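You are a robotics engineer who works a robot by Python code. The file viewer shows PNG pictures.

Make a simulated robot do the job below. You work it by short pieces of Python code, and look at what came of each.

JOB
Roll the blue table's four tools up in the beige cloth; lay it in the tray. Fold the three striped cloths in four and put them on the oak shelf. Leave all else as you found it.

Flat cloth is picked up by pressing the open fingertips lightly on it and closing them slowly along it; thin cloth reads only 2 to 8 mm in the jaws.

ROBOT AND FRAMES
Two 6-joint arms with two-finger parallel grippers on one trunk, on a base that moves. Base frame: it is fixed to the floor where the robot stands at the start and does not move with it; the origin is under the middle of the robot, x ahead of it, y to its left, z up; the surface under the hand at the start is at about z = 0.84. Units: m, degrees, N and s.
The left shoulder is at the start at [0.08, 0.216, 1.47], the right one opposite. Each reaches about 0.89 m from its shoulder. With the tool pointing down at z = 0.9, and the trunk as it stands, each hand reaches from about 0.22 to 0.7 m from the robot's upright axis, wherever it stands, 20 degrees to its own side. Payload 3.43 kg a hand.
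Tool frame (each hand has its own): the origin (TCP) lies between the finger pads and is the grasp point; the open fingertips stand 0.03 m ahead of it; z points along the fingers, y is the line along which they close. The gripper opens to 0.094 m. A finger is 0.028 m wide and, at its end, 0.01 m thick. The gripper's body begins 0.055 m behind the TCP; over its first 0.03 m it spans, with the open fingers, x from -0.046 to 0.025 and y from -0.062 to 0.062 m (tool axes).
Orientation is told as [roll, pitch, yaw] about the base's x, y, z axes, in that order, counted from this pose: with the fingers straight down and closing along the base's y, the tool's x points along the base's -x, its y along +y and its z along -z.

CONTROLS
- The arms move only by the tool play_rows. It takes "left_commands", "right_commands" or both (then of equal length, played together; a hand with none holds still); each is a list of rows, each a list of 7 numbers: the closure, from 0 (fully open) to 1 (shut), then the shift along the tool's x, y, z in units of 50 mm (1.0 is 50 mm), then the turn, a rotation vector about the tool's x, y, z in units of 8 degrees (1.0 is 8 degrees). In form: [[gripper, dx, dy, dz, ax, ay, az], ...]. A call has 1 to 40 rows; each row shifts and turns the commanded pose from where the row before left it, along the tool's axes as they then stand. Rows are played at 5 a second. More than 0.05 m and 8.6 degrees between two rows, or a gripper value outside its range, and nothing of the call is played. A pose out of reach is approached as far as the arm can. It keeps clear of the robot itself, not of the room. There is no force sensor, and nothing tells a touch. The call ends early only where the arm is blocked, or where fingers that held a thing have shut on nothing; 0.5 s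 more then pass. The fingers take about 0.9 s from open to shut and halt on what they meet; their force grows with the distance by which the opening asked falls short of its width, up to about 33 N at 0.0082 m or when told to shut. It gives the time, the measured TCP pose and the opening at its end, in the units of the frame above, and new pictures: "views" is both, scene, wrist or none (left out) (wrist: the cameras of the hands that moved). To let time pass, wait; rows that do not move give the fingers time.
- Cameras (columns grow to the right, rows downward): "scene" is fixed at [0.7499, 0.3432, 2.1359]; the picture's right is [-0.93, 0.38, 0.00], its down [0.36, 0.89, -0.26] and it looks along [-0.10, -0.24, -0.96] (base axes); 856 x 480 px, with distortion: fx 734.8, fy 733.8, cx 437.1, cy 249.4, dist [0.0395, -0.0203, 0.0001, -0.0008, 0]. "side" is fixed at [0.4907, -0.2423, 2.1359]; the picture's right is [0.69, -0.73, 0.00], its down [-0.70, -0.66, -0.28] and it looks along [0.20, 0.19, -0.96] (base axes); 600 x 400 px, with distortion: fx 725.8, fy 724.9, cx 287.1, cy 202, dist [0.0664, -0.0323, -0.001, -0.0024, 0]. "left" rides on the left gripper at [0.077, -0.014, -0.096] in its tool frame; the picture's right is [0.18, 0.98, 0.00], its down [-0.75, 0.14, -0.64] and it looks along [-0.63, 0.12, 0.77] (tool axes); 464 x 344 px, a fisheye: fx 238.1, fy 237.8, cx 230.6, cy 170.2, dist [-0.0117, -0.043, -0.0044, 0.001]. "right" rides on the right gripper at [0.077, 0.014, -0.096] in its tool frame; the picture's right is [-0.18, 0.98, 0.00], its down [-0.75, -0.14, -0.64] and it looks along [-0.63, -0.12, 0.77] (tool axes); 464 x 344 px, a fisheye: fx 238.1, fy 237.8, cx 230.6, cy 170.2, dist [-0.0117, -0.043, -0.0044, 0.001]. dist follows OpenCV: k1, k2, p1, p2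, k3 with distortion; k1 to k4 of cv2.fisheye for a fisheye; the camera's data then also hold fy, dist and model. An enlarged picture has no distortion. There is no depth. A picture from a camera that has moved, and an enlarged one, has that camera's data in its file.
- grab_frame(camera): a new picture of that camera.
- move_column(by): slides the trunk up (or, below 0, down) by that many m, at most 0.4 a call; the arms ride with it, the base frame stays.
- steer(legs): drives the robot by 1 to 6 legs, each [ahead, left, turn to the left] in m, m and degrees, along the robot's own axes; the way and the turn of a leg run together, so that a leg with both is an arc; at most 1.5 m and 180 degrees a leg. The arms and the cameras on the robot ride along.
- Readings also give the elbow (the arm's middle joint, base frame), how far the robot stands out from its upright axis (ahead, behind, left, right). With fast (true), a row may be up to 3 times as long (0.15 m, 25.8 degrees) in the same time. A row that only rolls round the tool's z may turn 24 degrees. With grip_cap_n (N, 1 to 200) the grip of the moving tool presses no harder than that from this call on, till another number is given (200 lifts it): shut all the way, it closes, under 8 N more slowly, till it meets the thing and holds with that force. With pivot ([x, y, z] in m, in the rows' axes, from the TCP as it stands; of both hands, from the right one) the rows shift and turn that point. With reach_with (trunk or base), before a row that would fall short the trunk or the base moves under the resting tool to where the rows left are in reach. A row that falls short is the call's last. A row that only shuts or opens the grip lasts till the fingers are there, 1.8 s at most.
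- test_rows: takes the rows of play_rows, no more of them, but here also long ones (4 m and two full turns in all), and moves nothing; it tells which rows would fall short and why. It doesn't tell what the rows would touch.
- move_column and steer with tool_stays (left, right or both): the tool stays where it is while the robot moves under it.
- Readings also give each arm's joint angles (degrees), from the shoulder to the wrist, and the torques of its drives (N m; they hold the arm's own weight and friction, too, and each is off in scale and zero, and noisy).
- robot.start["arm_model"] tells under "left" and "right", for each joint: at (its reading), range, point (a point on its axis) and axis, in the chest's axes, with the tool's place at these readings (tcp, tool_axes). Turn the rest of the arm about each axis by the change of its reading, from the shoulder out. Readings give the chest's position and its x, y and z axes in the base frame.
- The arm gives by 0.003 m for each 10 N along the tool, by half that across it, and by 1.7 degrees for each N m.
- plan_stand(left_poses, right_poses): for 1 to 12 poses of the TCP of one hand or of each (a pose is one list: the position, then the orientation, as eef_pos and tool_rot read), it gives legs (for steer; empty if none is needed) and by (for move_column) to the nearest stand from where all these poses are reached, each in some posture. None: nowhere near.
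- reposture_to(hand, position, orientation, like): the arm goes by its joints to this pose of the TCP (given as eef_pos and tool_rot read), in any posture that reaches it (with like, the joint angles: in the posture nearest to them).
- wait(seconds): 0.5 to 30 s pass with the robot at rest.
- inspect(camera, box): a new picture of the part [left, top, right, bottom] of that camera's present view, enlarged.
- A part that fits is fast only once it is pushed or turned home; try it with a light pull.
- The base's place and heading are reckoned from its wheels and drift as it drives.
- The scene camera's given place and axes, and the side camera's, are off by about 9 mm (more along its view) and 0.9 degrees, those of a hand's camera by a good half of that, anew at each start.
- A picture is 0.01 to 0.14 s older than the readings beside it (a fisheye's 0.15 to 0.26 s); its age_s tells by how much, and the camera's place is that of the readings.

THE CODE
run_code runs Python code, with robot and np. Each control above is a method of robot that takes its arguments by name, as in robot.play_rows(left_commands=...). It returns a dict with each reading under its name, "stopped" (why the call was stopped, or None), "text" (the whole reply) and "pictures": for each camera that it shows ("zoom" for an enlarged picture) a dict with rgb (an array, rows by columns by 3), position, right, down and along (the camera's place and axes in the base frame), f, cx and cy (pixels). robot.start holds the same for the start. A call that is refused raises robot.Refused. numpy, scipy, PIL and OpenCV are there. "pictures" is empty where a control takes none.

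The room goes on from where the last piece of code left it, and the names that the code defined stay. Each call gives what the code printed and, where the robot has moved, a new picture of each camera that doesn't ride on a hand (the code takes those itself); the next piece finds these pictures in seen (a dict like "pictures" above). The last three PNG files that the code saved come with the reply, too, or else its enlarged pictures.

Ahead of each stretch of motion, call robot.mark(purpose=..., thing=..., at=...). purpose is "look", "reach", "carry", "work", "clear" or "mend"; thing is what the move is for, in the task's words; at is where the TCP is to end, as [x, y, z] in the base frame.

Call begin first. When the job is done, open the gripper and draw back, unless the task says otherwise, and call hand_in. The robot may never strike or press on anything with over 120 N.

Request:
begin()

```text
The code runs in /workdir/runs/start0.
clock: 0.0
left_eef_pos: [0.6159, 0.2193, 1.0787]
left_tool_rot: [0.0, 0.0, 0.0]
left_width: 0.094
left_joint angles: [0.4, 33.4, 0.0, 80.6, 0.0, -114.1, -0.4]
left_joint torques: [-0.21, 22.05, 0.04, 6.53, 0.04, -0.11, -0.06]
left_elbow: [0.311, 0.217, 1.188]
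right_eef_pos: [0.4857, -0.1567, 0.9733]
right_tool_rot: [0.0, 0.0, -0.1]
right_width: 0.094
right_joint angles: [-8.3, 9.4, 0.0, 98.0, 0.0, -107.4, 8.3]
right_joint torques: [1.46, 11.38, 0.38, 6.92, 0.05, -0.21, -0.04]
right_elbow: [0.175, -0.202, 1.119]
trunk travel left (down, up): [-0.802, 0.038]
robot x, y, heading: [-0.0037, 0.0002, 0.1]
stands out: [0.66, 0.33, 0.3, 0.3]
chest position: [0.0004, -0.0, 1.4702]
chest axes: [[1.0, 0.0, -0.0003], [0.0, 1.0, 0.0], [0.0003, 0.0, 1.0]]
at 0 s; pictures: scene, side
```

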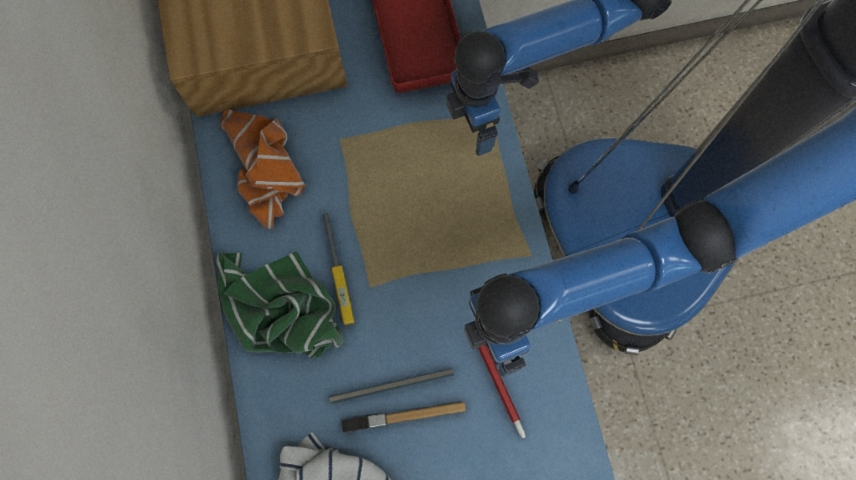

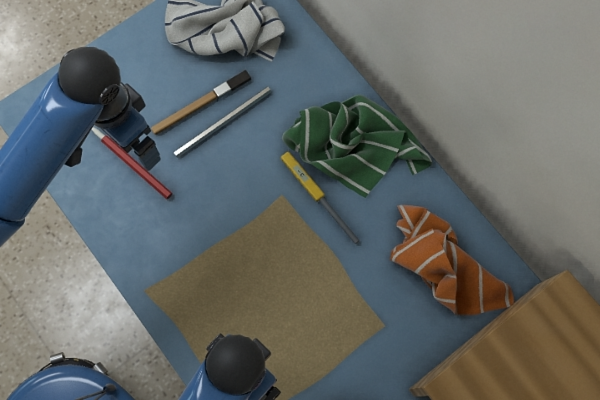

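```python
import numpy as np, cv2, os, json
from PIL import Image
st=robot.start
print(st.keys())
for k,v in st['pictures'].items():
    print(k,{a:(b if a!='rgb' else b.shape) for a,b in v.items()})
print(st['arm_model'])
print(st['text'])
for k in ['scene','side']:
    im=Image.fromarray(st['pictures'][k]['rgb'])
    im=im.resize((im.width*2,im.height*2),Image.LANCZOS); im.save(f'{k}_big.png')
```

```text
dict_keys(['stopped', 'text', 'clock', 'left_eef_pos', 'left_tool_rot', 'left_width', 'left_joint angles', 'left_joint torques', 'left_elbow', 'right_eef_pos', 'right_tool_rot', 'right_width', 'right_joint angles', 'right_joint torques', 'right_elbow', 'trunk travel left (down, up)', 'robot x, y, heading', 'stands out', 'chest position', 'chest axes', 'pictures', 'arm_model'])
scene {'position': array([0.7499, 0.3432, 2.1359]), 'right': array([-0.9266,  0.3761,  0.    ]), 'down': array([ 0.3627,  0.8936, -0.2644]), 'along': array([-0.0995, -0.245 , -0.9644]), 'f': 734.8, 'cx': 437.1, 'cy': 249.4, 'fy': 733.8, 'dist': array([ 0.0395, -0.0203,  0.0001, -0.0008,  0.    ]), 'model': 'radial', 'age_s': 0.022, 'rgb': (480, 856, 3)}
right {'position': array([ 0.4098, -0.1428,  1.0689]), 'right': array([ 0.1849,  0.9827, -0.0019]), 'down': array([ 0.7546, -0.1408,  0.6408]), 'along': array([ 0.6296, -0.1199, -0.7677]), 'f': 238.1, 'cx': 230.6, 'cy': 170.2, 'fy': 237.8, 'dist': array([-0.0117, -0.043 , -0.0044,  0.001 ]), 'model': 'fisheye', 'age_s': 0.232, 'rgb': (344, 464, 3)}
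left {'position': array([0.5392, 0.2061, 1.1749]), 'right': array([-0.1847,  0.9828, -0.001 ]), 'down': array([0.7542, 0.1424, 0.6411]), 'along': array([ 0.6302,  0.1176, -0.7676]), 'f': 238.1, 'cx': 230.6, 'cy': 170.2, 'fy': 237.8, 'dist': array([-0.0117, -0.043 , -0.0044,  0.001 ]), 'model': 'fisheye', 'age_s': 0.25, 'rgb': (344, 464, 3)}
side {'position': array([ 0.4907, -0.2423,  2.1359]), 'right': array([ 0.6853, -0.7282,  0.    ]), 'down': array([-0.6999, -0.6587, -0.2763]), 'along': array([ 0.2012,  0.1893, -0.9611]), 'f': 725.8, 'cx': 287.1, 'cy': 202.0, 'fy': 724.9, 'dist': array([ 0.0664, -0.0323, -0.001 , -0.0024,  0.    ]), 'model': 'radial', 'age_s': 0.024, 'rgb': (400, 600, 3)}
{'left': {'at': [0.39, 33.42, 0.0, 80.65, -0.02, -114.06, -0.36], 'range': [[-107.0, 107.0], [-66.0, 124.0], [0.0, 0.0], [2.0, 147.0], [-164.0, 164.0], [-115.0, 115.0], [-172.0, 172.0]], 'point': [[0.0796, 0.2156, 0.1021], [0.0796, 0.2156, 0.0002], [0.1395, 0.216, -0.0905], [0.3102, 0.2172, -0.2818], [0.4181, 0.2179, -0.2742], [0.6152, 0.2192, -0.186], [0.6153, 0.2193, -0.256]], 'axis': [[-0.0003, 0.0, 1.0], [0.0068, -1.0, 0.0], [0.0, 0.0, 0.0], [0.0068, -1.0, 0.0], [-0.9129, -0.0062, -0.4081], [0.0069, -1.0, -0.0004], [-0.0005, -0.0004, 1.0]], 'slides': [False, False, False, False, False, False, False], 'tcp': [0.6153, 0.2193, -0.391], 'tool_axes': [[-1.0, -0.0006, -0.0005], [-0.0006, 1.0, 0.0004], [0.0005, 0.0004, -1.0]]}, 'right': {'at': [-8.26, 9.4, 0.0, 98.01, 0.0, -107.44, 8.32], 'range': [[-107.0, 107.0], [-66.0, 124.0], [0.0, 0.0], [2.0, 147.0], [-164.0, 164.0], [-115.0, 115.0], [-172.0, 172.0]], 'point': [[0.0796, -0.2156, 0.1021], [0.0796, -0.2156, 0.0002], [0.0972, -0.2131, -0.107], [0.1744, -0.2019, -0.3513], [0.2813, -0.1864, -0.3561], [0.4852, -0.1567, -0.2915], [0.4852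, -0.1567, -0.3615]], 'axis': [[0.0003, 0.0, -1.0], [0.1437, -0.9896, 0.0], [0.0, 0.0, 0.0], [0.1437, -0.9896, 0.0], [0.9442, 0.1372, 0.2995], [0.1438, -0.9896, 0.0], [-0.0001, 0.0, -1.0]], 'slides': [False, False, False, False, False, False, False], 'tcp': [0.4852, -0.1567, -0.4965], 'tool_axes': [[-1.0, 0.0009, 0.0001], [0.0009, 1.0, 0.0], [-0.0001, 0.0, -1.0]]}}
clock: 0.0
left_eef_pos: [0.6159, 0.2193, 1.0787]
left_tool_rot: [0.0, 0.0, 0.0]
left_width: 0.094
left_joint angles: [0.4, 33.4, 0.0, 80.6, 0.0, -114.1, -0.4]
left_joint torques: [-0.21, 22.05, 0.04, 6.53, 0.04, -0.11, -0.06]
left_elbow: [0.311, 0.217, 1.188]
right_eef_pos: [0.4857, -0.1567, 0.9733]
right_tool_rot: [0.0, 0.0, -0.1]
right_width: 0.094
right_joint angles: [-8.3, 9.4, 0.0, 98.0, 0.0, -107.4, 8.3]
right_joint torques: [1.46, 11.38, 0.38, 6.92, 0.05, -0.21, -0.04]
right_elbow: [0.175, -0.202, 1.119]
trunk travel left (down, up): [-0.802, 0.038]
robot x, y, heading: [-0.0037, 0.0002, 0.1]
stands out: [0.66, 0.33, 0.3, 0.3]
chest position: [0.0004, -0.0, 1.4702]
chest axes: [[1.0, 0.0, -0.0003], [0.0, 1.0, 0.0], [0.0003, 0.0, 1.0]]
at 0 s; pictures: scene_big.png, side_big.png
```

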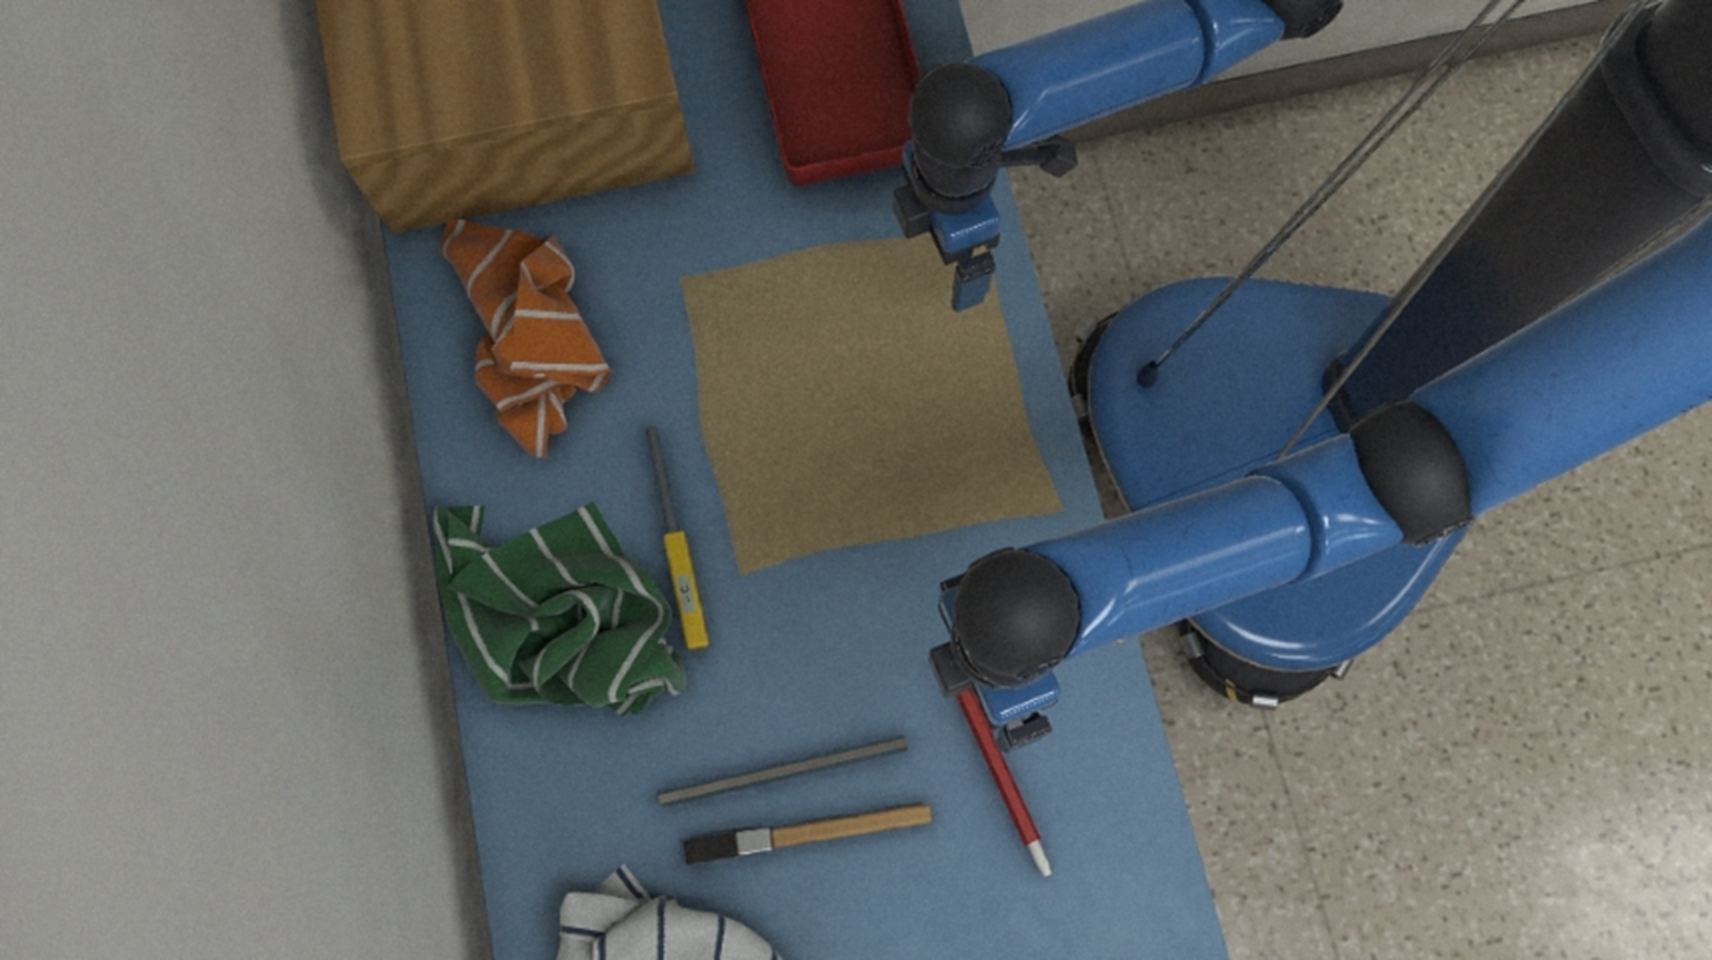

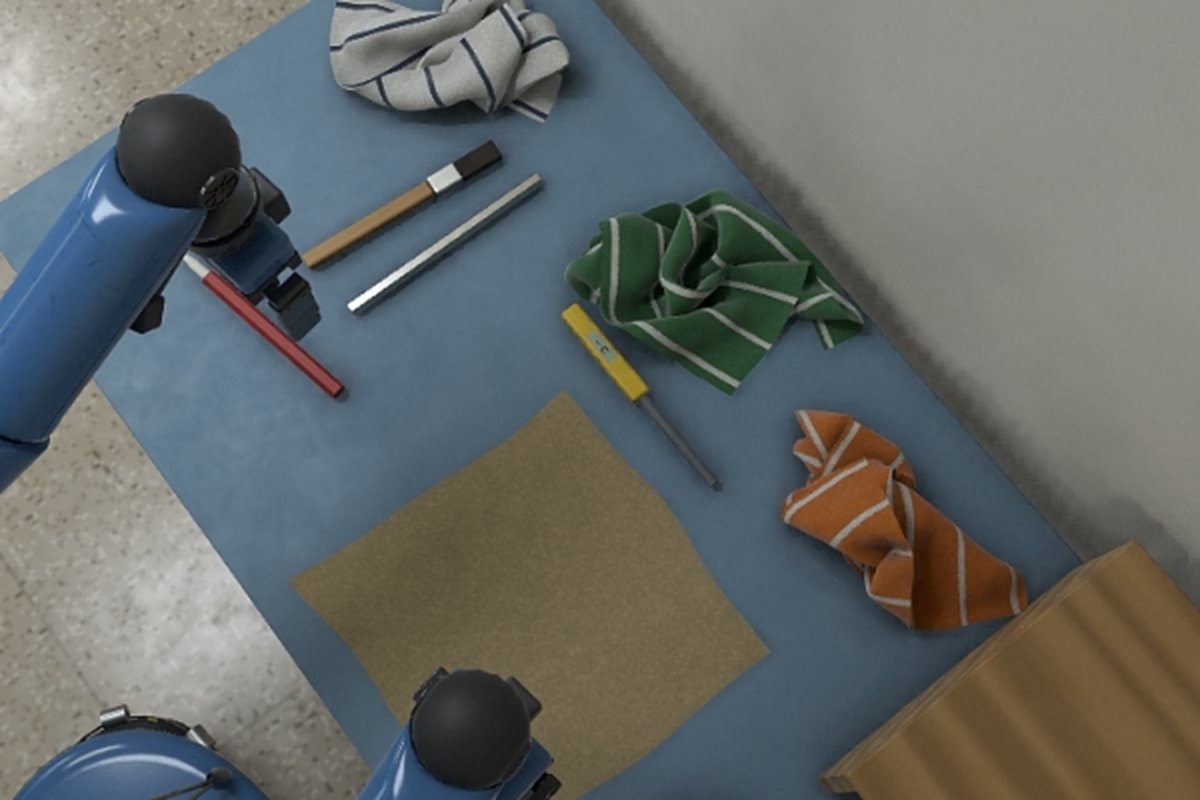

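```python
lib = r'''
import numpy as np, cv2
from PIL import Image, ImageDraw
from scipy.spatial.transform import Rotation as Rot, Slerp
def camR(c): return np.array([c['right'],c['down'],c['along']],float)
def proj(c,P):
    P=np.atleast_2d(np.array(P,float)); q=(P-np.array(c['position']))@camR(c).T
    fx=c['f']; fy=c.get('fy',fx); m=c.get('model',None); d=c.get('dist',None)
    if m=='fisheye':
        r=np.hypot(q[:,0],q[:,1]); th=np.arctan2(r,q[:,2]); t2=th*th
        td=th*(1+d[0]*t2+d[1]*t2**2+d[2]*t2**3+d[3]*t2**4)
        td=np.where(th>1.3,10,td)
        x=q[:,0]/(r+1e-12)*td; y=q[:,1]/(r+1e-12)*td
    else:
        x=q[:,0]/q[:,2]; y=q[:,1]/q[:,2]
        if d is not None and len(d)==5:
            r2=x*x+y*y; k=1+d[0]*r2+d[1]*r2**2+d[4]*r2**3
            k=np.where(r2>1.2,10,k)
            x,y=x*k+2*d[2]*x*y+d[3]*(r2+2*x*x), y*k+d[2]*(r2+2*y*y)+2*d[3]*x*y
    return np.stack([fx*x+c['cx'],fy*y+c['cy']],1)
def ray(c,uv):
    fx=c['f']; fy=c.get('fy',fx); m=c.get('model',None); d=c.get('dist',None)
    x=(uv[0]-c['cx'])/fx; y=(uv[1]-c['cy'])/fy
    if m=='fisheye':
        td=np.hypot(x,y); th=td
        for i in range(30):
            t2=th*th; th=td/(1+d[0]*t2+d[1]*t2**2+d[2]*t2**3+d[3]*t2**4)
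        v=np.array([x/(td+1e-12)*np.sin(th),y/(td+1e-12)*np.sin(th),np.cos(th)])
    else:
        if d is not None and len(d)==5:
            K=np.array([[fx,0,c['cx']],[0,fy,c['cy']],[0,0,1.]])
            x,y=cv2.undistortPoints(np.array([[uv]],float),K,np.array(d,float))[0,0]
        v=np.array([x,y,1.])
    v=camR(c).T@v
    return v/np.linalg.norm(v)
def onz(c,uv,z):
    v=ray(c,uv); p=np.array(c['position']); return p+v*(z-p[2])/v[2]
def tri(*obs):
    A=np.zeros((3,3)); b=np.zeros(3)
    for c,uv in obs:
        v=ray(c,uv); M=np.eye(3)-np.outer(v,v); A+=M; b+=M@np.array(c['position'])
    p=np.linalg.solve(A,b)
    e=[np.linalg.norm(np.cross(p-np.array(c['position']),ray(c,uv))) for c,uv in obs]
    return p,np.round(e,4)
def ortho(c,xr,yr,z=0.84,s=1000,grid=0.05,fn=None,marks=()):
    # picture: up = +x, left = +y
    H=int(round((xr[1]-xr[0])*s)); W=int(round((yr[1]-yr[0])*s))
    X,Y=np.meshgrid(xr[1]-np.arange(H)/s, yr[1]-np.arange(W)/s, indexing='ij')
    uv=proj(c,np.stack([X.ravel(),Y.ravel(),np.full(X.size,z)],1)).astype(np.float32).reshape(H,W,2)
    im=cv2.remap(np.ascontiguousarray(c['rgb']),uv[...,0],uv[...,1],cv2.INTER_CUBIC)
    I=Image.fromarray(im)
    if grid:
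        D=ImageDraw.Draw(I)
        gx=np.arange(np.ceil(xr[0]/grid-1e-6),np.floor(xr[1]/grid+1e-6)+1)*grid
        gy=np.arange(np.ceil(yr[0]/grid-1e-6),np.floor(yr[1]/grid+1e-6)+1)*grid
        for x in gx:
            D.text((2,(xr[1]-x)*s-5),'%.2f'%x,fill=(255,255,0))
            for y in gy:
                u=(yr[1]-y)*s; v=(xr[1]-x)*s
                D.line([u-2,v,u+2,v],fill=(255,255,0)); D.line([u,v-2,u,v+2],fill=(255,255,0))
        for y in gy: D.text(((yr[1]-y)*s-12,2),'%.2f'%y,fill=(255,255,0))
        for m in marks:
            u=(yr[1]-m[1])*s; v=(xr[1]-m[0])*s
            D.ellipse([u-4,v-4,u+4,v+4],outline=(255,0,255))
    if fn: I.save(fn)
    return I
def big(c,fn=None,k=2,box=None,gain=1.0):
    im=Image.fromarray(np.clip(c['rgb']*gain,0,255).astype(np.uint8))
    if box: im=im.crop(box)
    im=im.resize((int(im.width*k),int(im.height*k)),Image.LANCZOS)
    if fn: im.save(fn)
    return im
def cat(ims,fn,vert=False):
    if vert:
        I=Image.new('RGB',(max(i.width for i in ims),sum(i.height for i in ims))); o=0
        for i in ims: I.paste(i,(0,o)); o+=i.height
    else:
        I=Image.new('RGB',(sum(i.width for i in ims),max(i.height for i in ims))); o=0
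        for i in ims: I.paste(i,(o,0)); o+=i.width
    I.save(fn); return I
'''
open('lib.py','w').write(lib); exec(lib)
P0=st['pictures']
ortho(P0['scene'],(0.25,1.15),(-0.75,0.75),fn='o_scene.png')
ortho(P0['side'],(0.25,1.15),(-0.75,0.75),fn='o_side.png')
cat([big(P0['left']),big(P0['right'])],'wr.png')
print(tri((P0['scene'],(371,287)),(P0['side'],(282,195.5))))
print(tri((P0['scene'],(341,139)),(P0['side'],(385,326))))
print(tri((P0['scene'],(532,256)),(P0['side'],(145,291))))
```

```text
(array([0.75888058, 0.0312792 , 0.83909438]), array([0.0065, 0.0065]))
(array([ 0.70974702, -0.26676357,  0.82699789]), array([0.0074, 0.0074]))
(array([0.46322224, 0.08769327, 0.83367748]), array([0.0044, 0.0044]))
at 0 s; pictures: o_scene.png, o_side.png, wr.png
```

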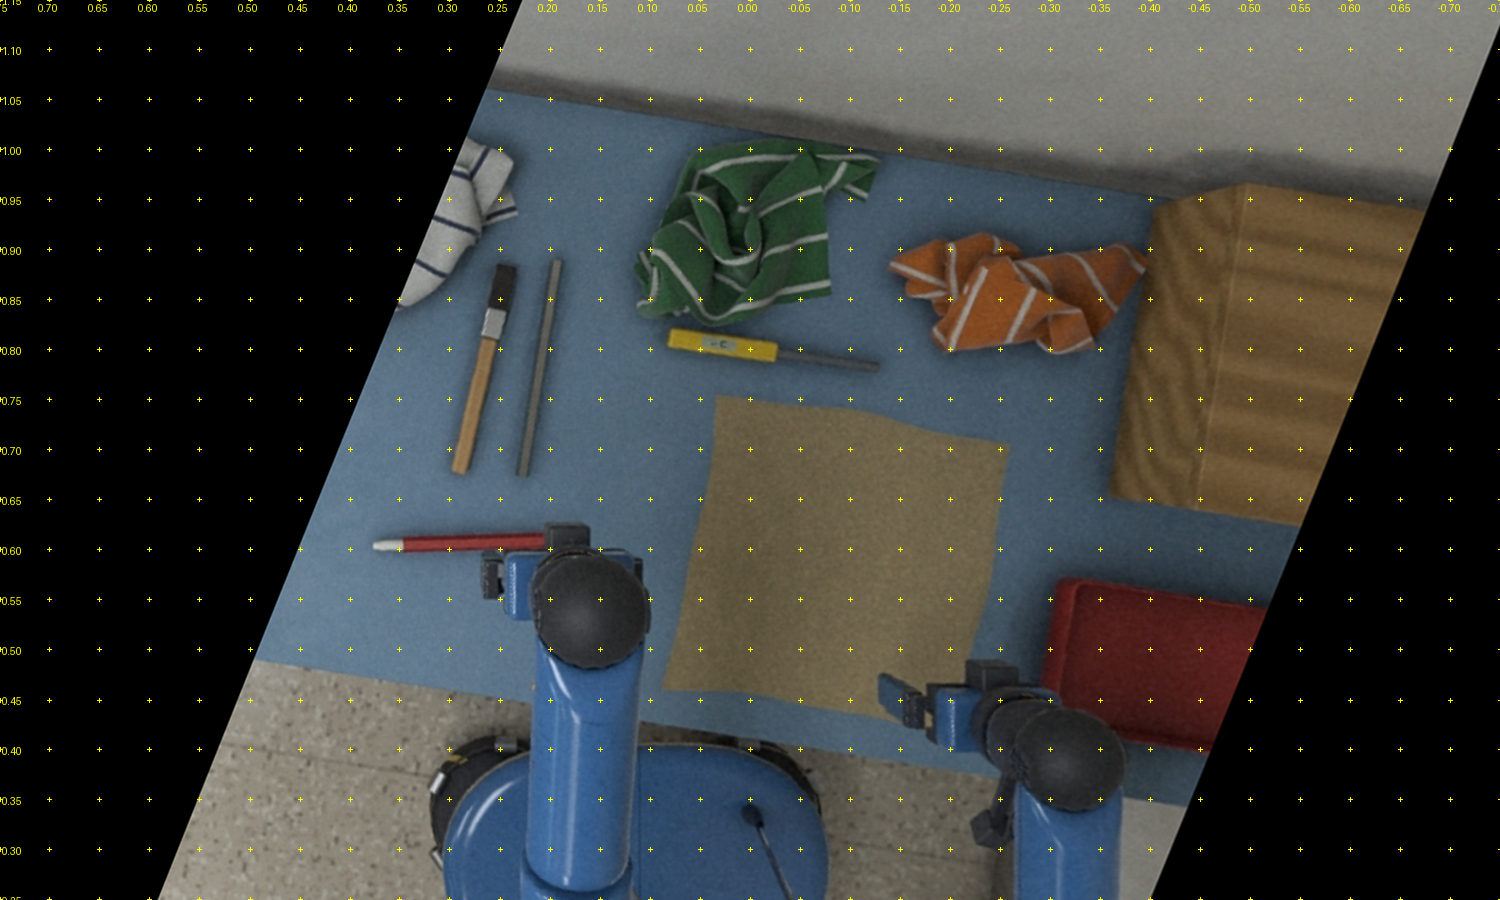

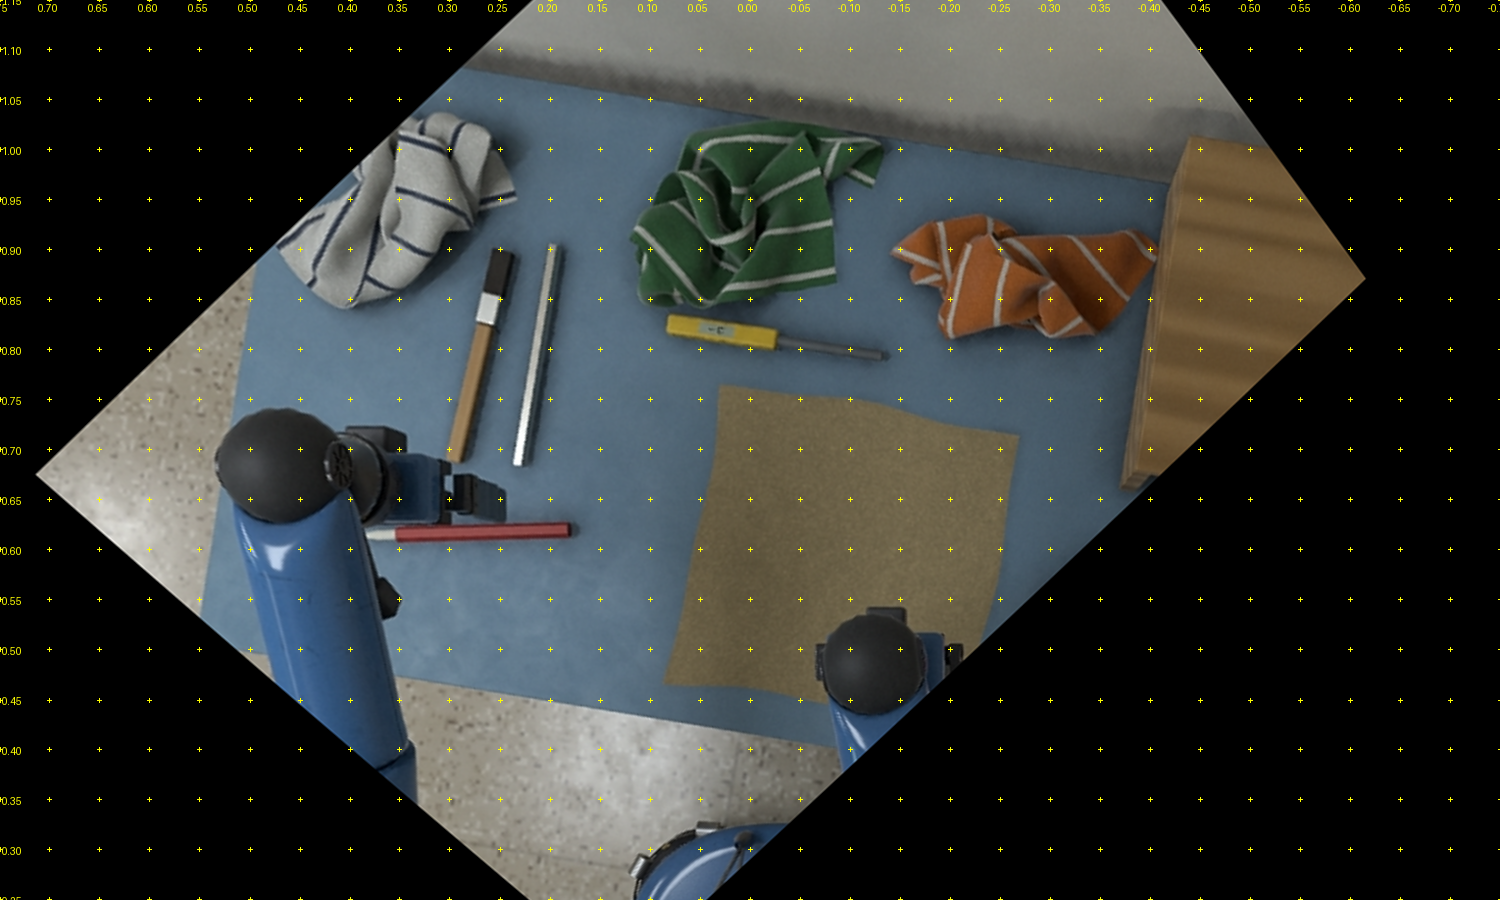

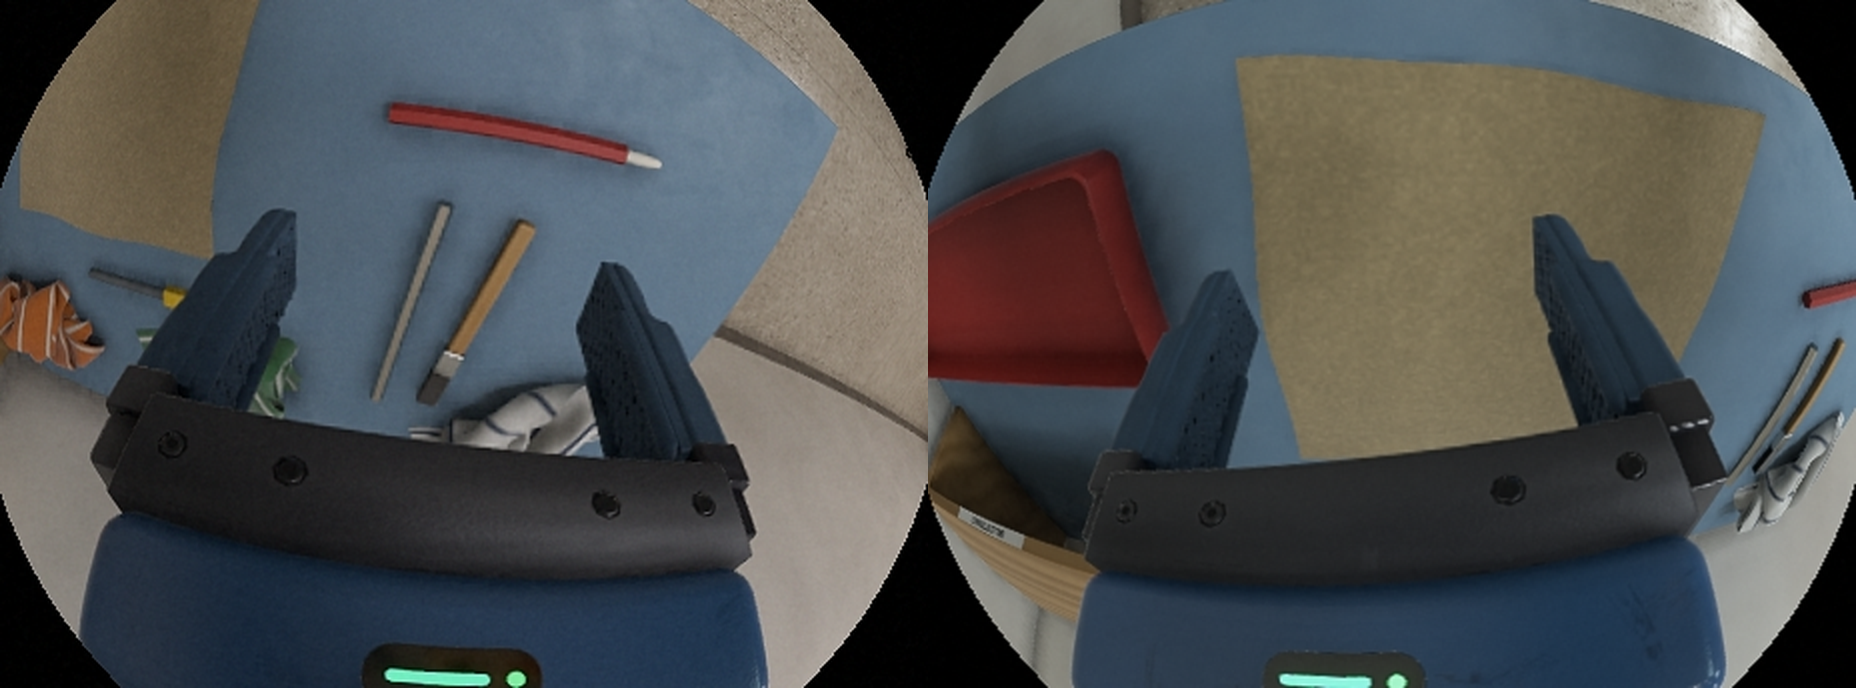

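```python
def insp(cam,box,fn=None):
    r=robot.inspect(camera=cam,box=list(box)); z=r['pictures']['zoom']
    if fn: Image.fromarray(z['rgb']).save(fn)
    return z
z=insp('right',(0,210,110,320)); print({a:(b if a!='rgb' else b.shape) for a,b in z.items()})
Image.fromarray(z['rgb']).rotate(180).save('z1.png')
z=insp('scene',(200,90,380,370),'z2.png')
z=insp('side',(140,0,450,240),'z3.png')
```

```text
{'position': array([ 0.4098, -0.1428,  1.0689]), 'right': array([ 0.1849,  0.9827, -0.0019]), 'down': array([ 0.7546, -0.1408,  0.6408]), 'along': array([ 0.6296, -0.1199, -0.7677]), 'f': 237.0, 'cx': 508.1, 'cy': -44.4, 'age_s': 0.232, 'rgb': (464, 464, 3)}
at 0 s; pictures: z1.png, z2.png, z3.png
```

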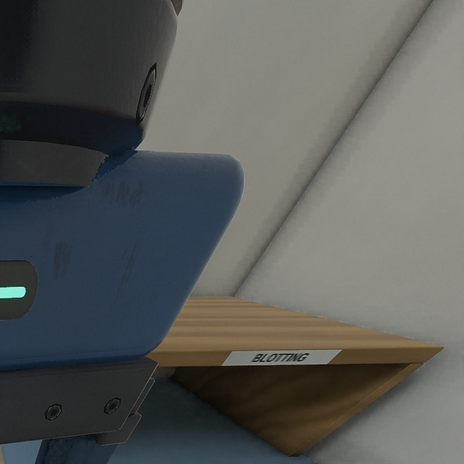

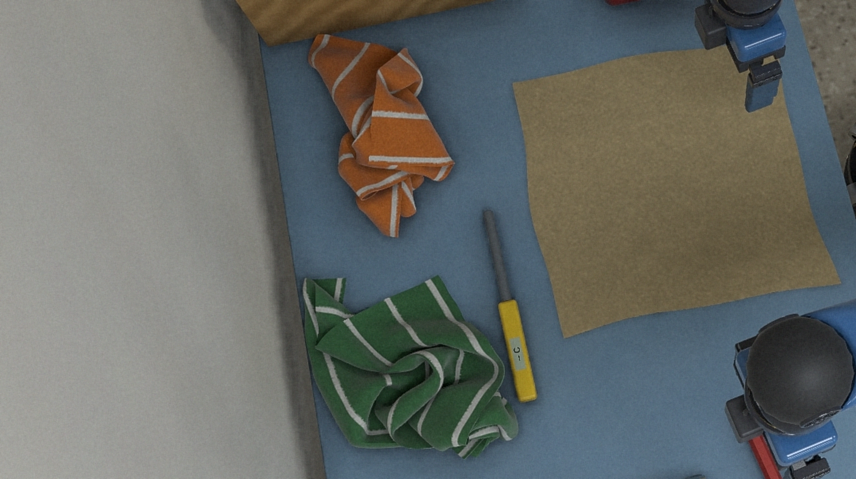

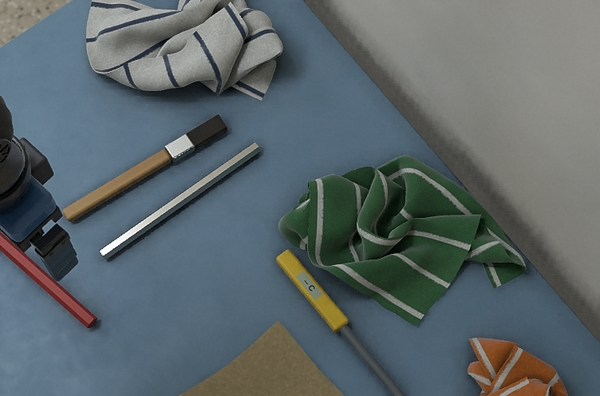

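```python
lib2=r'''
R0=np.diag([-1.,1.,-1.])
def rpy2R(rpy): return Rot.from_euler('xyz',rpy,degrees=True).as_matrix()@R0
def R2rpy(R): return Rot.from_matrix(R@R0.T).as_euler('xyz',degrees=True)
def pose(r,h): return np.array(r[h+'_eef_pos'],float), rpy2R(r[h+'_tool_rot'])
'''
open('lib.py','a').write(lib2); exec(lib2)
ims=[]
for h in ['left','right']:
    c=P0[h]; p,R=pose(st,h)
    I=big(c,k=4,gain=1.4); D=ImageDraw.Draw(I)
    for sy in (-1,1):
        for x in (-0.014,0,0.014):
            for y in (0.047,0.057):
                for zz in (0.03,0):
                    u=proj(c,p+R@np.array([x,sy*y,zz]))[0]*4+1.5
                    D.ellipse([u[0]-2,u[1]-2,u[0]+2,u[1]+2],fill=(255,255,0) if zz else (255,0,0))
    ims.append(I.crop((300,300,1560,900)))
cat(ims,'f.png',vert=True)
ortho(P0['left'],(0.25,1.15),(-0.4,0.75),fn='o_l.png')
ortho(P0['right'],(0.25,1.15),(-0.85,0.45),fn='o_r.png')
```

```text
at 0 s; pictures: f.png, o_l.png, o_r.png
```

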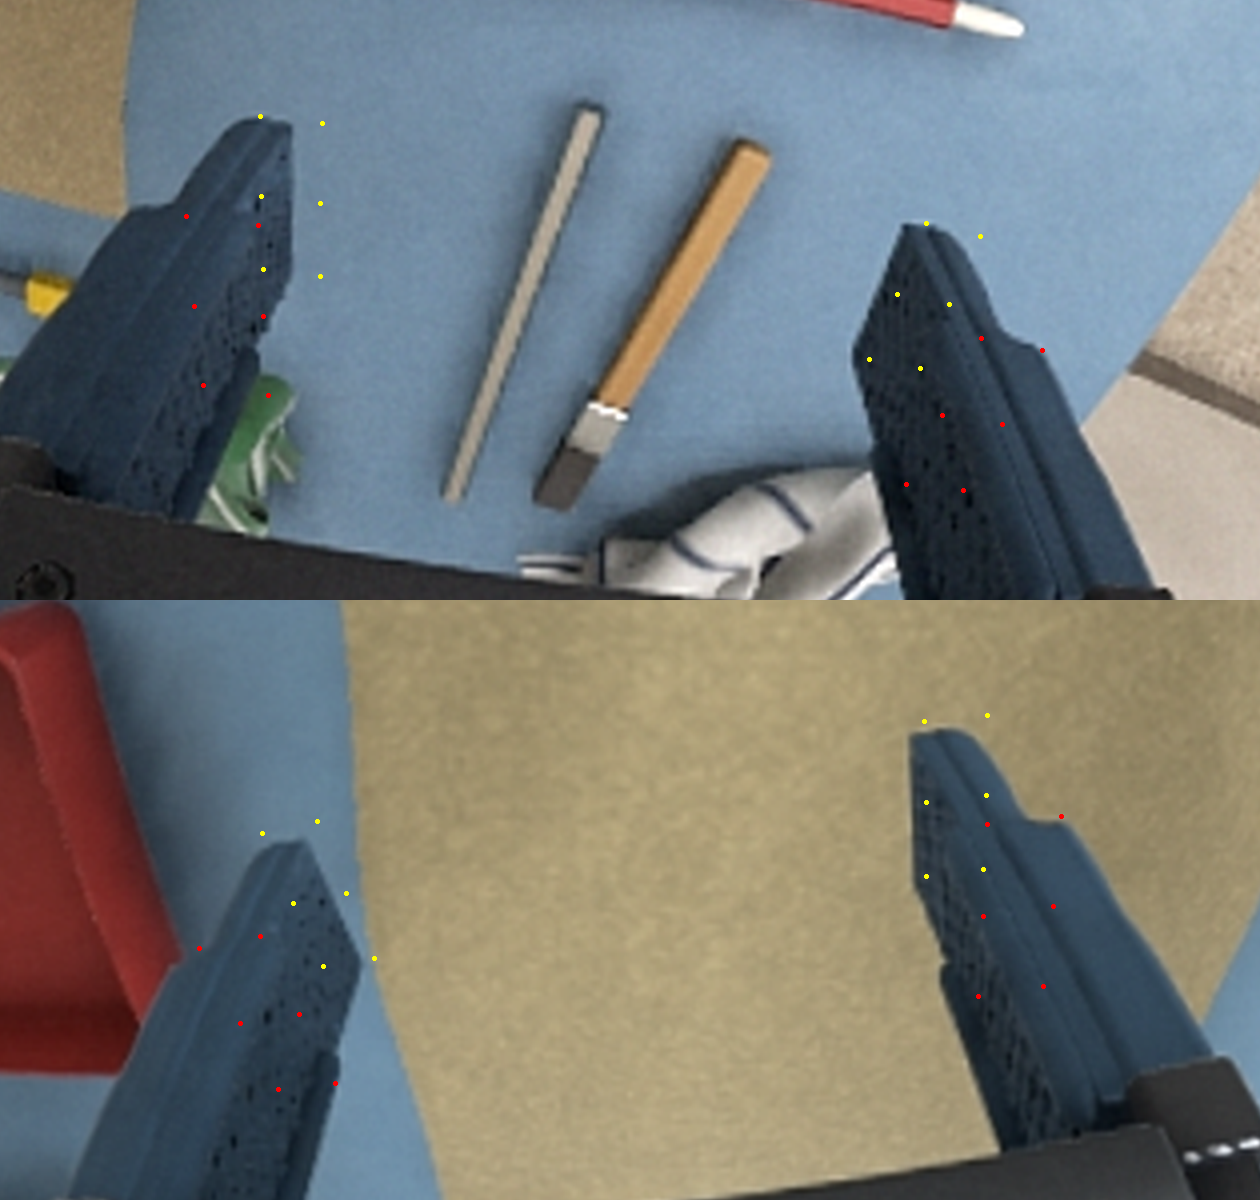

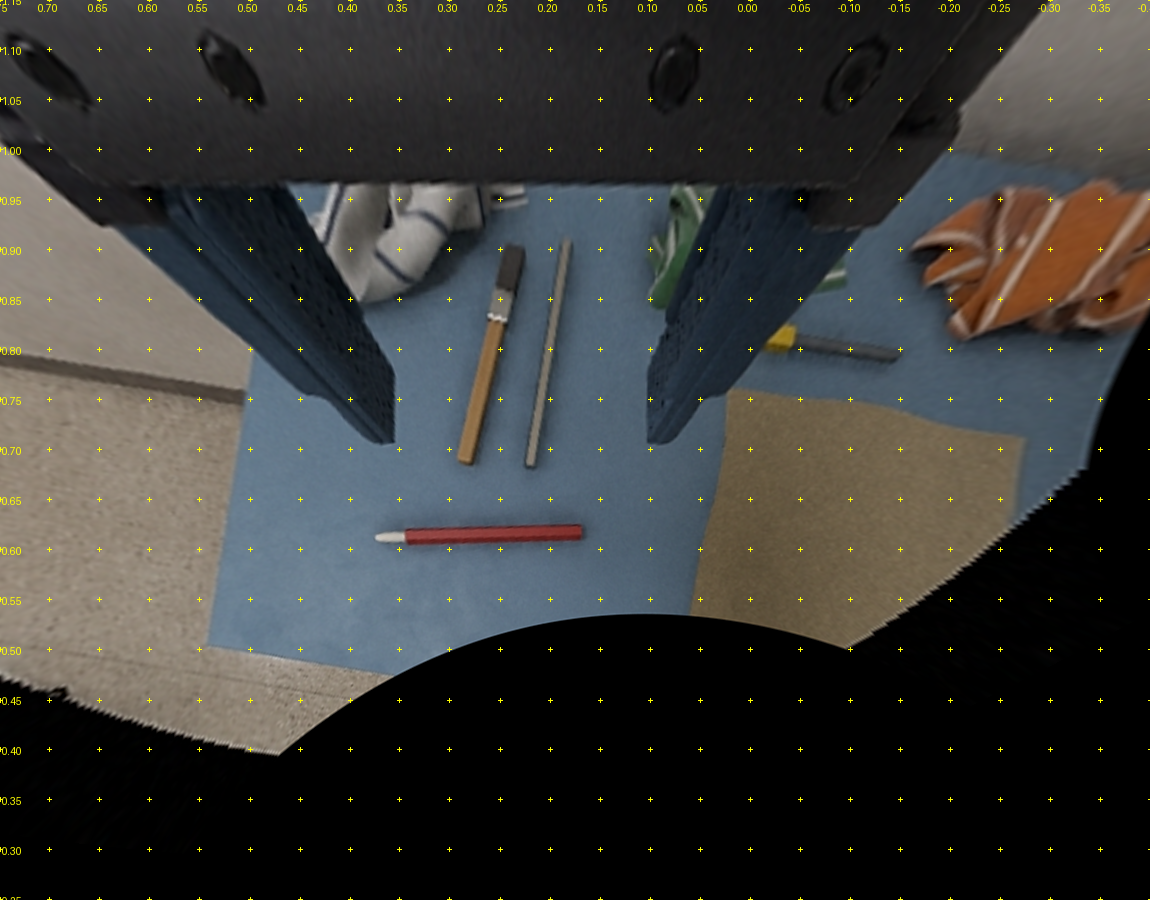

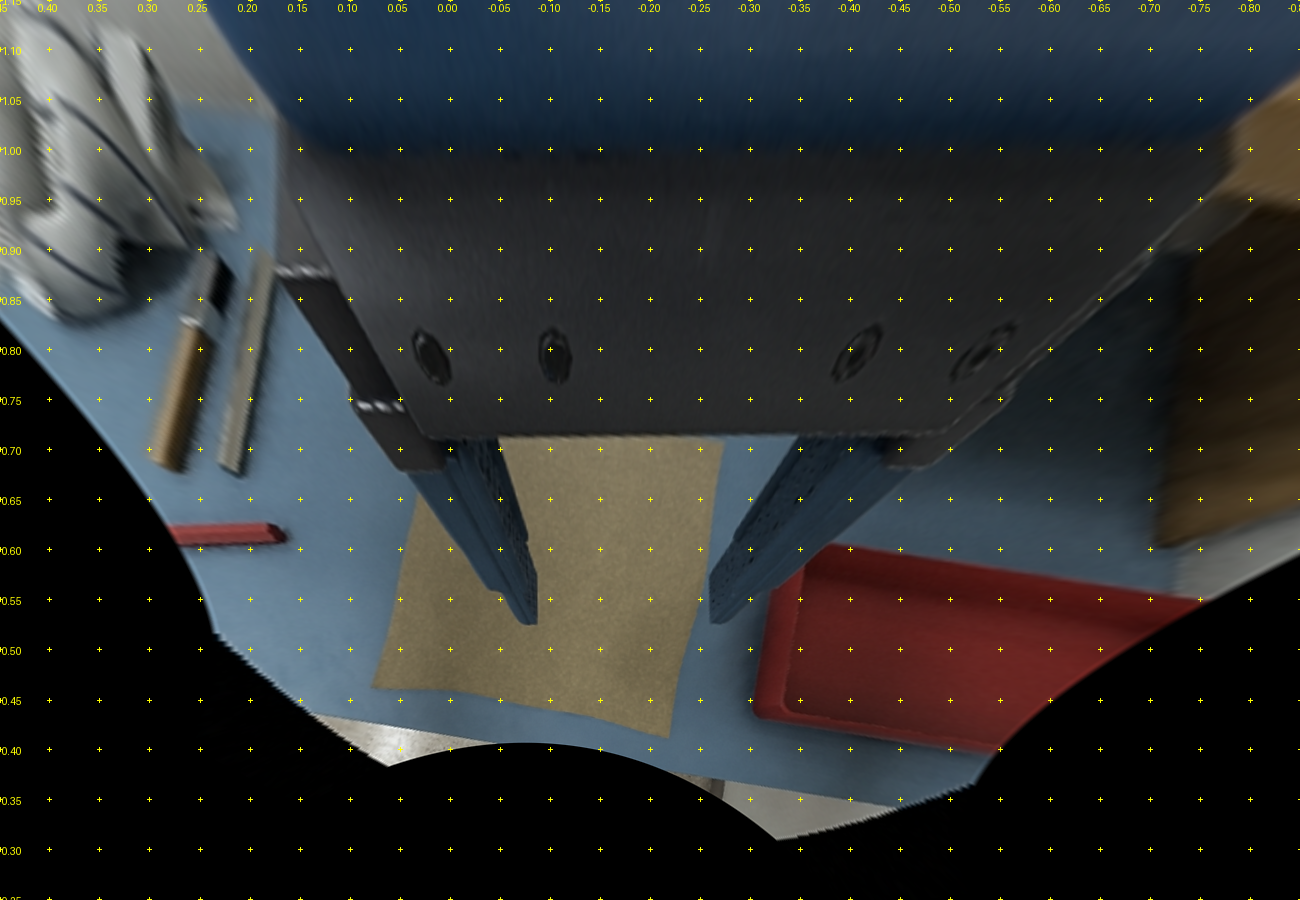

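```python
def tiles(c,pts,half=0.02,s=5000,z=0.84):
    ims=[]
    for n,p in pts.items():
        zz=p[2] if len(p)>2 else z
        I=ortho(c,(p[0]-half,p[0]+half),(p[1]-half,p[1]+half),z=zz,s=s,grid=0)
        I=Image.fromarray(np.clip(np.array(I)*1.5,0,255).astype(np.uint8))
        D=ImageDraw.Draw(I); w=I.width
        for k in range(0,w,25):
            for j in range(0,w,25): D.point([k,j],fill=(255,255,0))
        D.line([w/2-4,w/2,w/2+4,w/2],fill=(255,0,255)); D.line([w/2,w/2-4,w/2,w/2+4],fill=(255,0,255)); D.text((2,2),n)
        ims.append(I)
    I=Image.new('RGB',(sum(i.width for i in ims),ims[0].height)); o=0
    for i in ims: I.paste(i,(o,0)); o+=i.width
    return I
def o2(u,v,ym=0.75): return (1.15-v/1000,ym-u/1000)
F={'scene':{'FL':o2(716,395),'FR':o2(1010,444),'NL':o2(662,690),'ptip':o2(373,545),'stip':o2(879,367),'shelf':o2(1110,497),'fer':o2(491,338)},
   'side':{'FL':o2(720,385),'FR':o2(1019,436),'NL':o2(664,686),'pw':o2(396,534),'stip':o2(886,356),'shelf':o2(1121,486),'fer':o2(486,324)},
   'left':{'FL':o2(727,388),'FR':o2(1026,439),'ptip':o2(375,537),'pw':o2(405,536),'stip':o2(898,355),'TNL':o2(207,646),'fer':o2(497,321)},
   'right':{'NL':o2(372,687,.45),'NR':o2(669,738,.45),'FR':o2(724,437,.45),'fer':o2(193,326,.45)}}
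cat([tiles(P0[k],F[k]) for k in F],'t.png',vert=True)
```

```text
at 0 s; pictures: t.png
```

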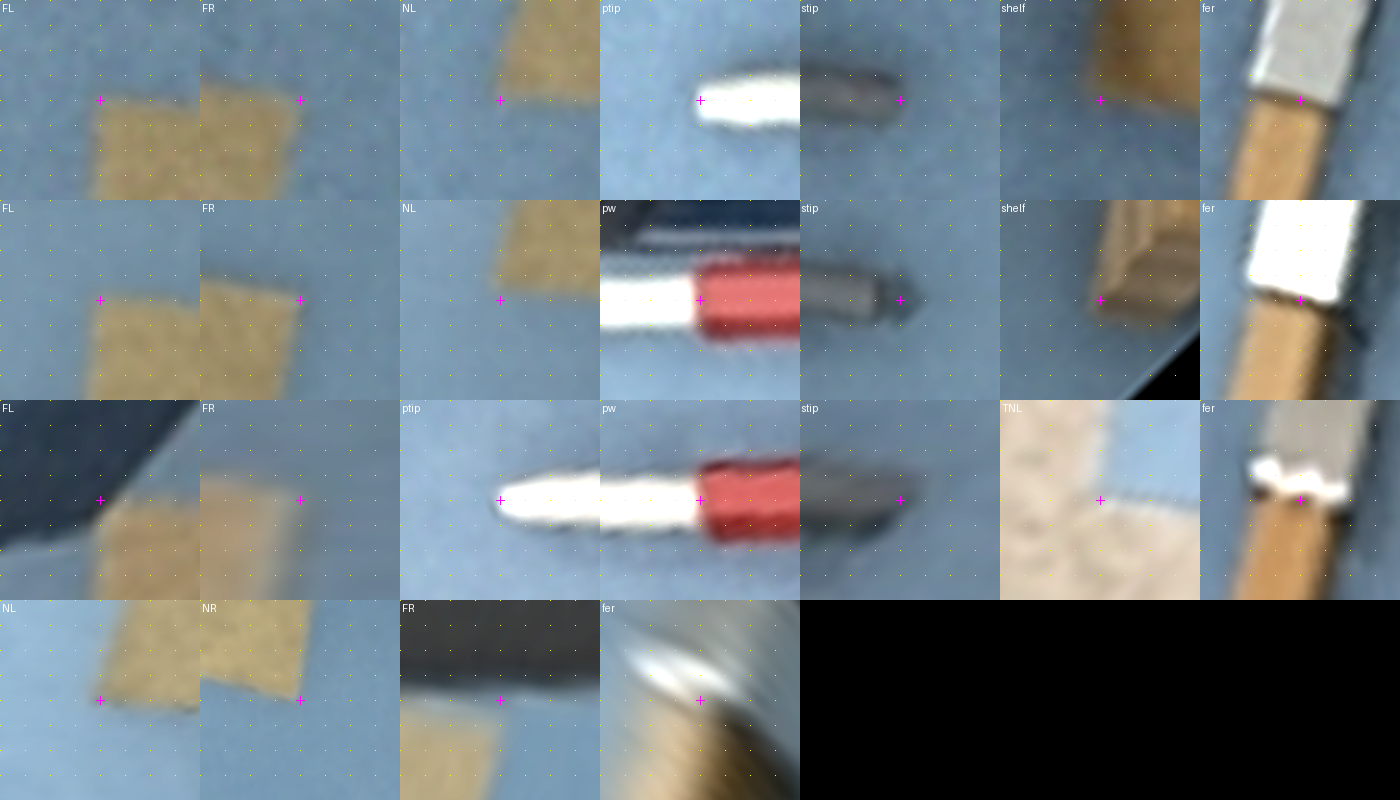

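```python
from scipy.optimize import least_squares
lib3=r'''
def corrected(c,v):
    c=dict(c); Rc=camR(c)
    c['position']=np.array(c['position'],float)+Rc.T@v[:3]
    Rn=Rot.from_rotvec(v[3:6]).as_matrix()@Rc
    c['right'],c['down'],c['along']=Rn
    return c
'''
open('lib.py','a').write(lib3); exec(lib3)
adj={'scene':{'FL':(-4,-5),'FR':(2,3),'NL':(-4,-5),'ptip':(-2,2),'stip':(0,0),'shelf':(-12,0),'fer':(-6,-3)},
'side':{'FL':(-3,-5),'FR':(2,-5),'NL':(-5,-10),'pw':(-3,0),'stip':(-8,0),'shelf':(-9,13),'fer':(-6,-2)},
'left':{'FL':(-2,-3),'FR':(-4,-10),'ptip':(-3,0),'pw':(-3,2),'stip':(0,0),'TNL':(-2,0),'fer':(-2,-10)},
'right':{'NL':(-7,2),'NR':(0,2),'FR':(4,22),'fer':(-15,-25)}}
OBS=[]  # (camname, cam, pointname, uv, sigma)
for k in F:
    for n,p in F[k].items():
        du,dv=adj[k][n]
        uv=proj(P0[k],[p[0]-dv/5000,p[1]-du/5000,0.84])[0]
        OBS.append((k,P0[k],n,uv,1.2 if n in('stip','fer','pw','ptip','shelf') else 0.6))
FING={'left':{(1,-1):(292,124),(-1,-1):(292,275),(1,1):(905,226),(-1,1):(853,353)},
      'right':{(1,-1):(303,240),(-1,-1):(360,363),(1,1):(910,134),(-1,1):(915,282)}}
HGT={'ptip':(0.0075,0.001),'pw':(0.011,0.003),'stip':(0.007,0.003),'fer':(0.014,0.003),'shelf':(0,0.0005),'TNL':(0,0.0005)}
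cams=['scene','side','left','right']
def BA(OBS,extra=None,zt0=(0.84,0.005)):
    names=sorted(set(o[2] for o in OBS))
    x0=np.zeros(24+4+3*len(names)); x0[24]=0.84
    for i,n in enumerate(names):
        o=[o for o in OBS if o[2]==n][0]; x0[28+3*i:31+3*i]=onz(o[1],o[3],0.84)
    def res(x):
        r=[]
        C={k:x[6*i:6*i+6] for i,k in enumerate(cams)}
        for k in cams:
            s=(0.006,0.009) if k in('scene','side') else (0.003,0.005)
            r+=list(C[k][:3]/s[0])+list(C[k][3:]/s[1])
        zt=x[24]; r.append((zt-zt0[0])/zt0[1]); r+=list(x[25:28]/0.001)
        for i,n in enumerate(names):
            h,s=HGT.get(n,(0.002,0.001)); r.append((x[30+3*i]-zt-h)/s)
        for k,c,n,uv,s in OBS:
            i=names.index(n); r+=list((proj(corrected(c,C[k]),x[28+3*i:31+3*i])[0]-uv)/s)
        for h in FING:
            p,R=pose(st,h)
            for (sx,sy),u in FING[h].items():
                uv=(np.array(u)+300-1.5)/4
                r+=list((proj(corrected(P0[h],C[h]),p+R@np.array([sx*(0.014+x[25]),sy*(0.047+x[26]),0.03+x[27]]))[0]-uv)/0.7)
        if extra: r+=list(extra(C,zt))
        return np.array(r)
    s=least_squares(res,x0,x_scale=0.01,loss='soft_l1')
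    cov=np.linalg.inv(s.jac.T@s.jac)
    C={k:s.x[6*i:6*i+6] for i,k in enumerate(cams)}
    for k in cams: print(k,np.round(C[k][:3]*1000,1),np.round(np.degrees(C[k][3:]),2))
    print('zt',s.x[24],np.sqrt(cov[24,24]),'finger',s.x[25:28],'cost',s.cost,len(s.fun))
    return C,s.x[24],{n:s.x[28+3*i:31+3*i] for i,n in enumerate(names)}
CAL,ZT,PT=BA(OBS)
for n in PT: print(n,np.round(PT[n],4))
def cc(pics,k): return corrected(pics[k],CAL[k])
A=np.array(ortho(cc(P0,'scene'),(0.25,1.15),(-0.75,0.75),z=ZT)).astype(float); B=np.array(ortho(cc(P0,'side'),(0.25,1.15),(-0.75,0.75),z=ZT)).astype(float)
w=(A.sum(2)>0).astype(float)[...,None]+(B.sum(2)>0)[...,None]
Image.fromarray(((A+B)/np.maximum(w,1)).astype(np.uint8)).save('o.png')
```

```text
scene [ -1.1  -0.6 -16.4] [-0.17  0.23 -0.23]
side [-0.4  1.4  1.6] [ 0.18 -0.01 -0.11]
left [4.1 0.7 1.3] [-0.19  0.05 -0.13]
right [ 2.  -1.8 -0.9] [ 0.18 -0.13 -0.16]
zt 0.8366439193981623 0.0024606946072880435 finger [-6.70512299e-04  4.13737677e-04 -9.85435170e-05] cost 8.857618621392746 104
FL [0.762  0.0271 0.8385]
FR [ 0.7104 -0.2728  0.8386]
NL [0.4626 0.0836 0.8387]
NR [ 0.4108 -0.2162  0.8386]
TNL [0.5039 0.5509 0.8366]
fer [0.8198 0.2561 0.8497]
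ptip [0.611  0.3762 0.8443]
pw [0.6116 0.3464 0.8476]
shelf [ 0.6568 -0.3725  0.8366]
stip [ 0.7889 -0.138   0.8437]
at 0 s; pictures: o.png
```

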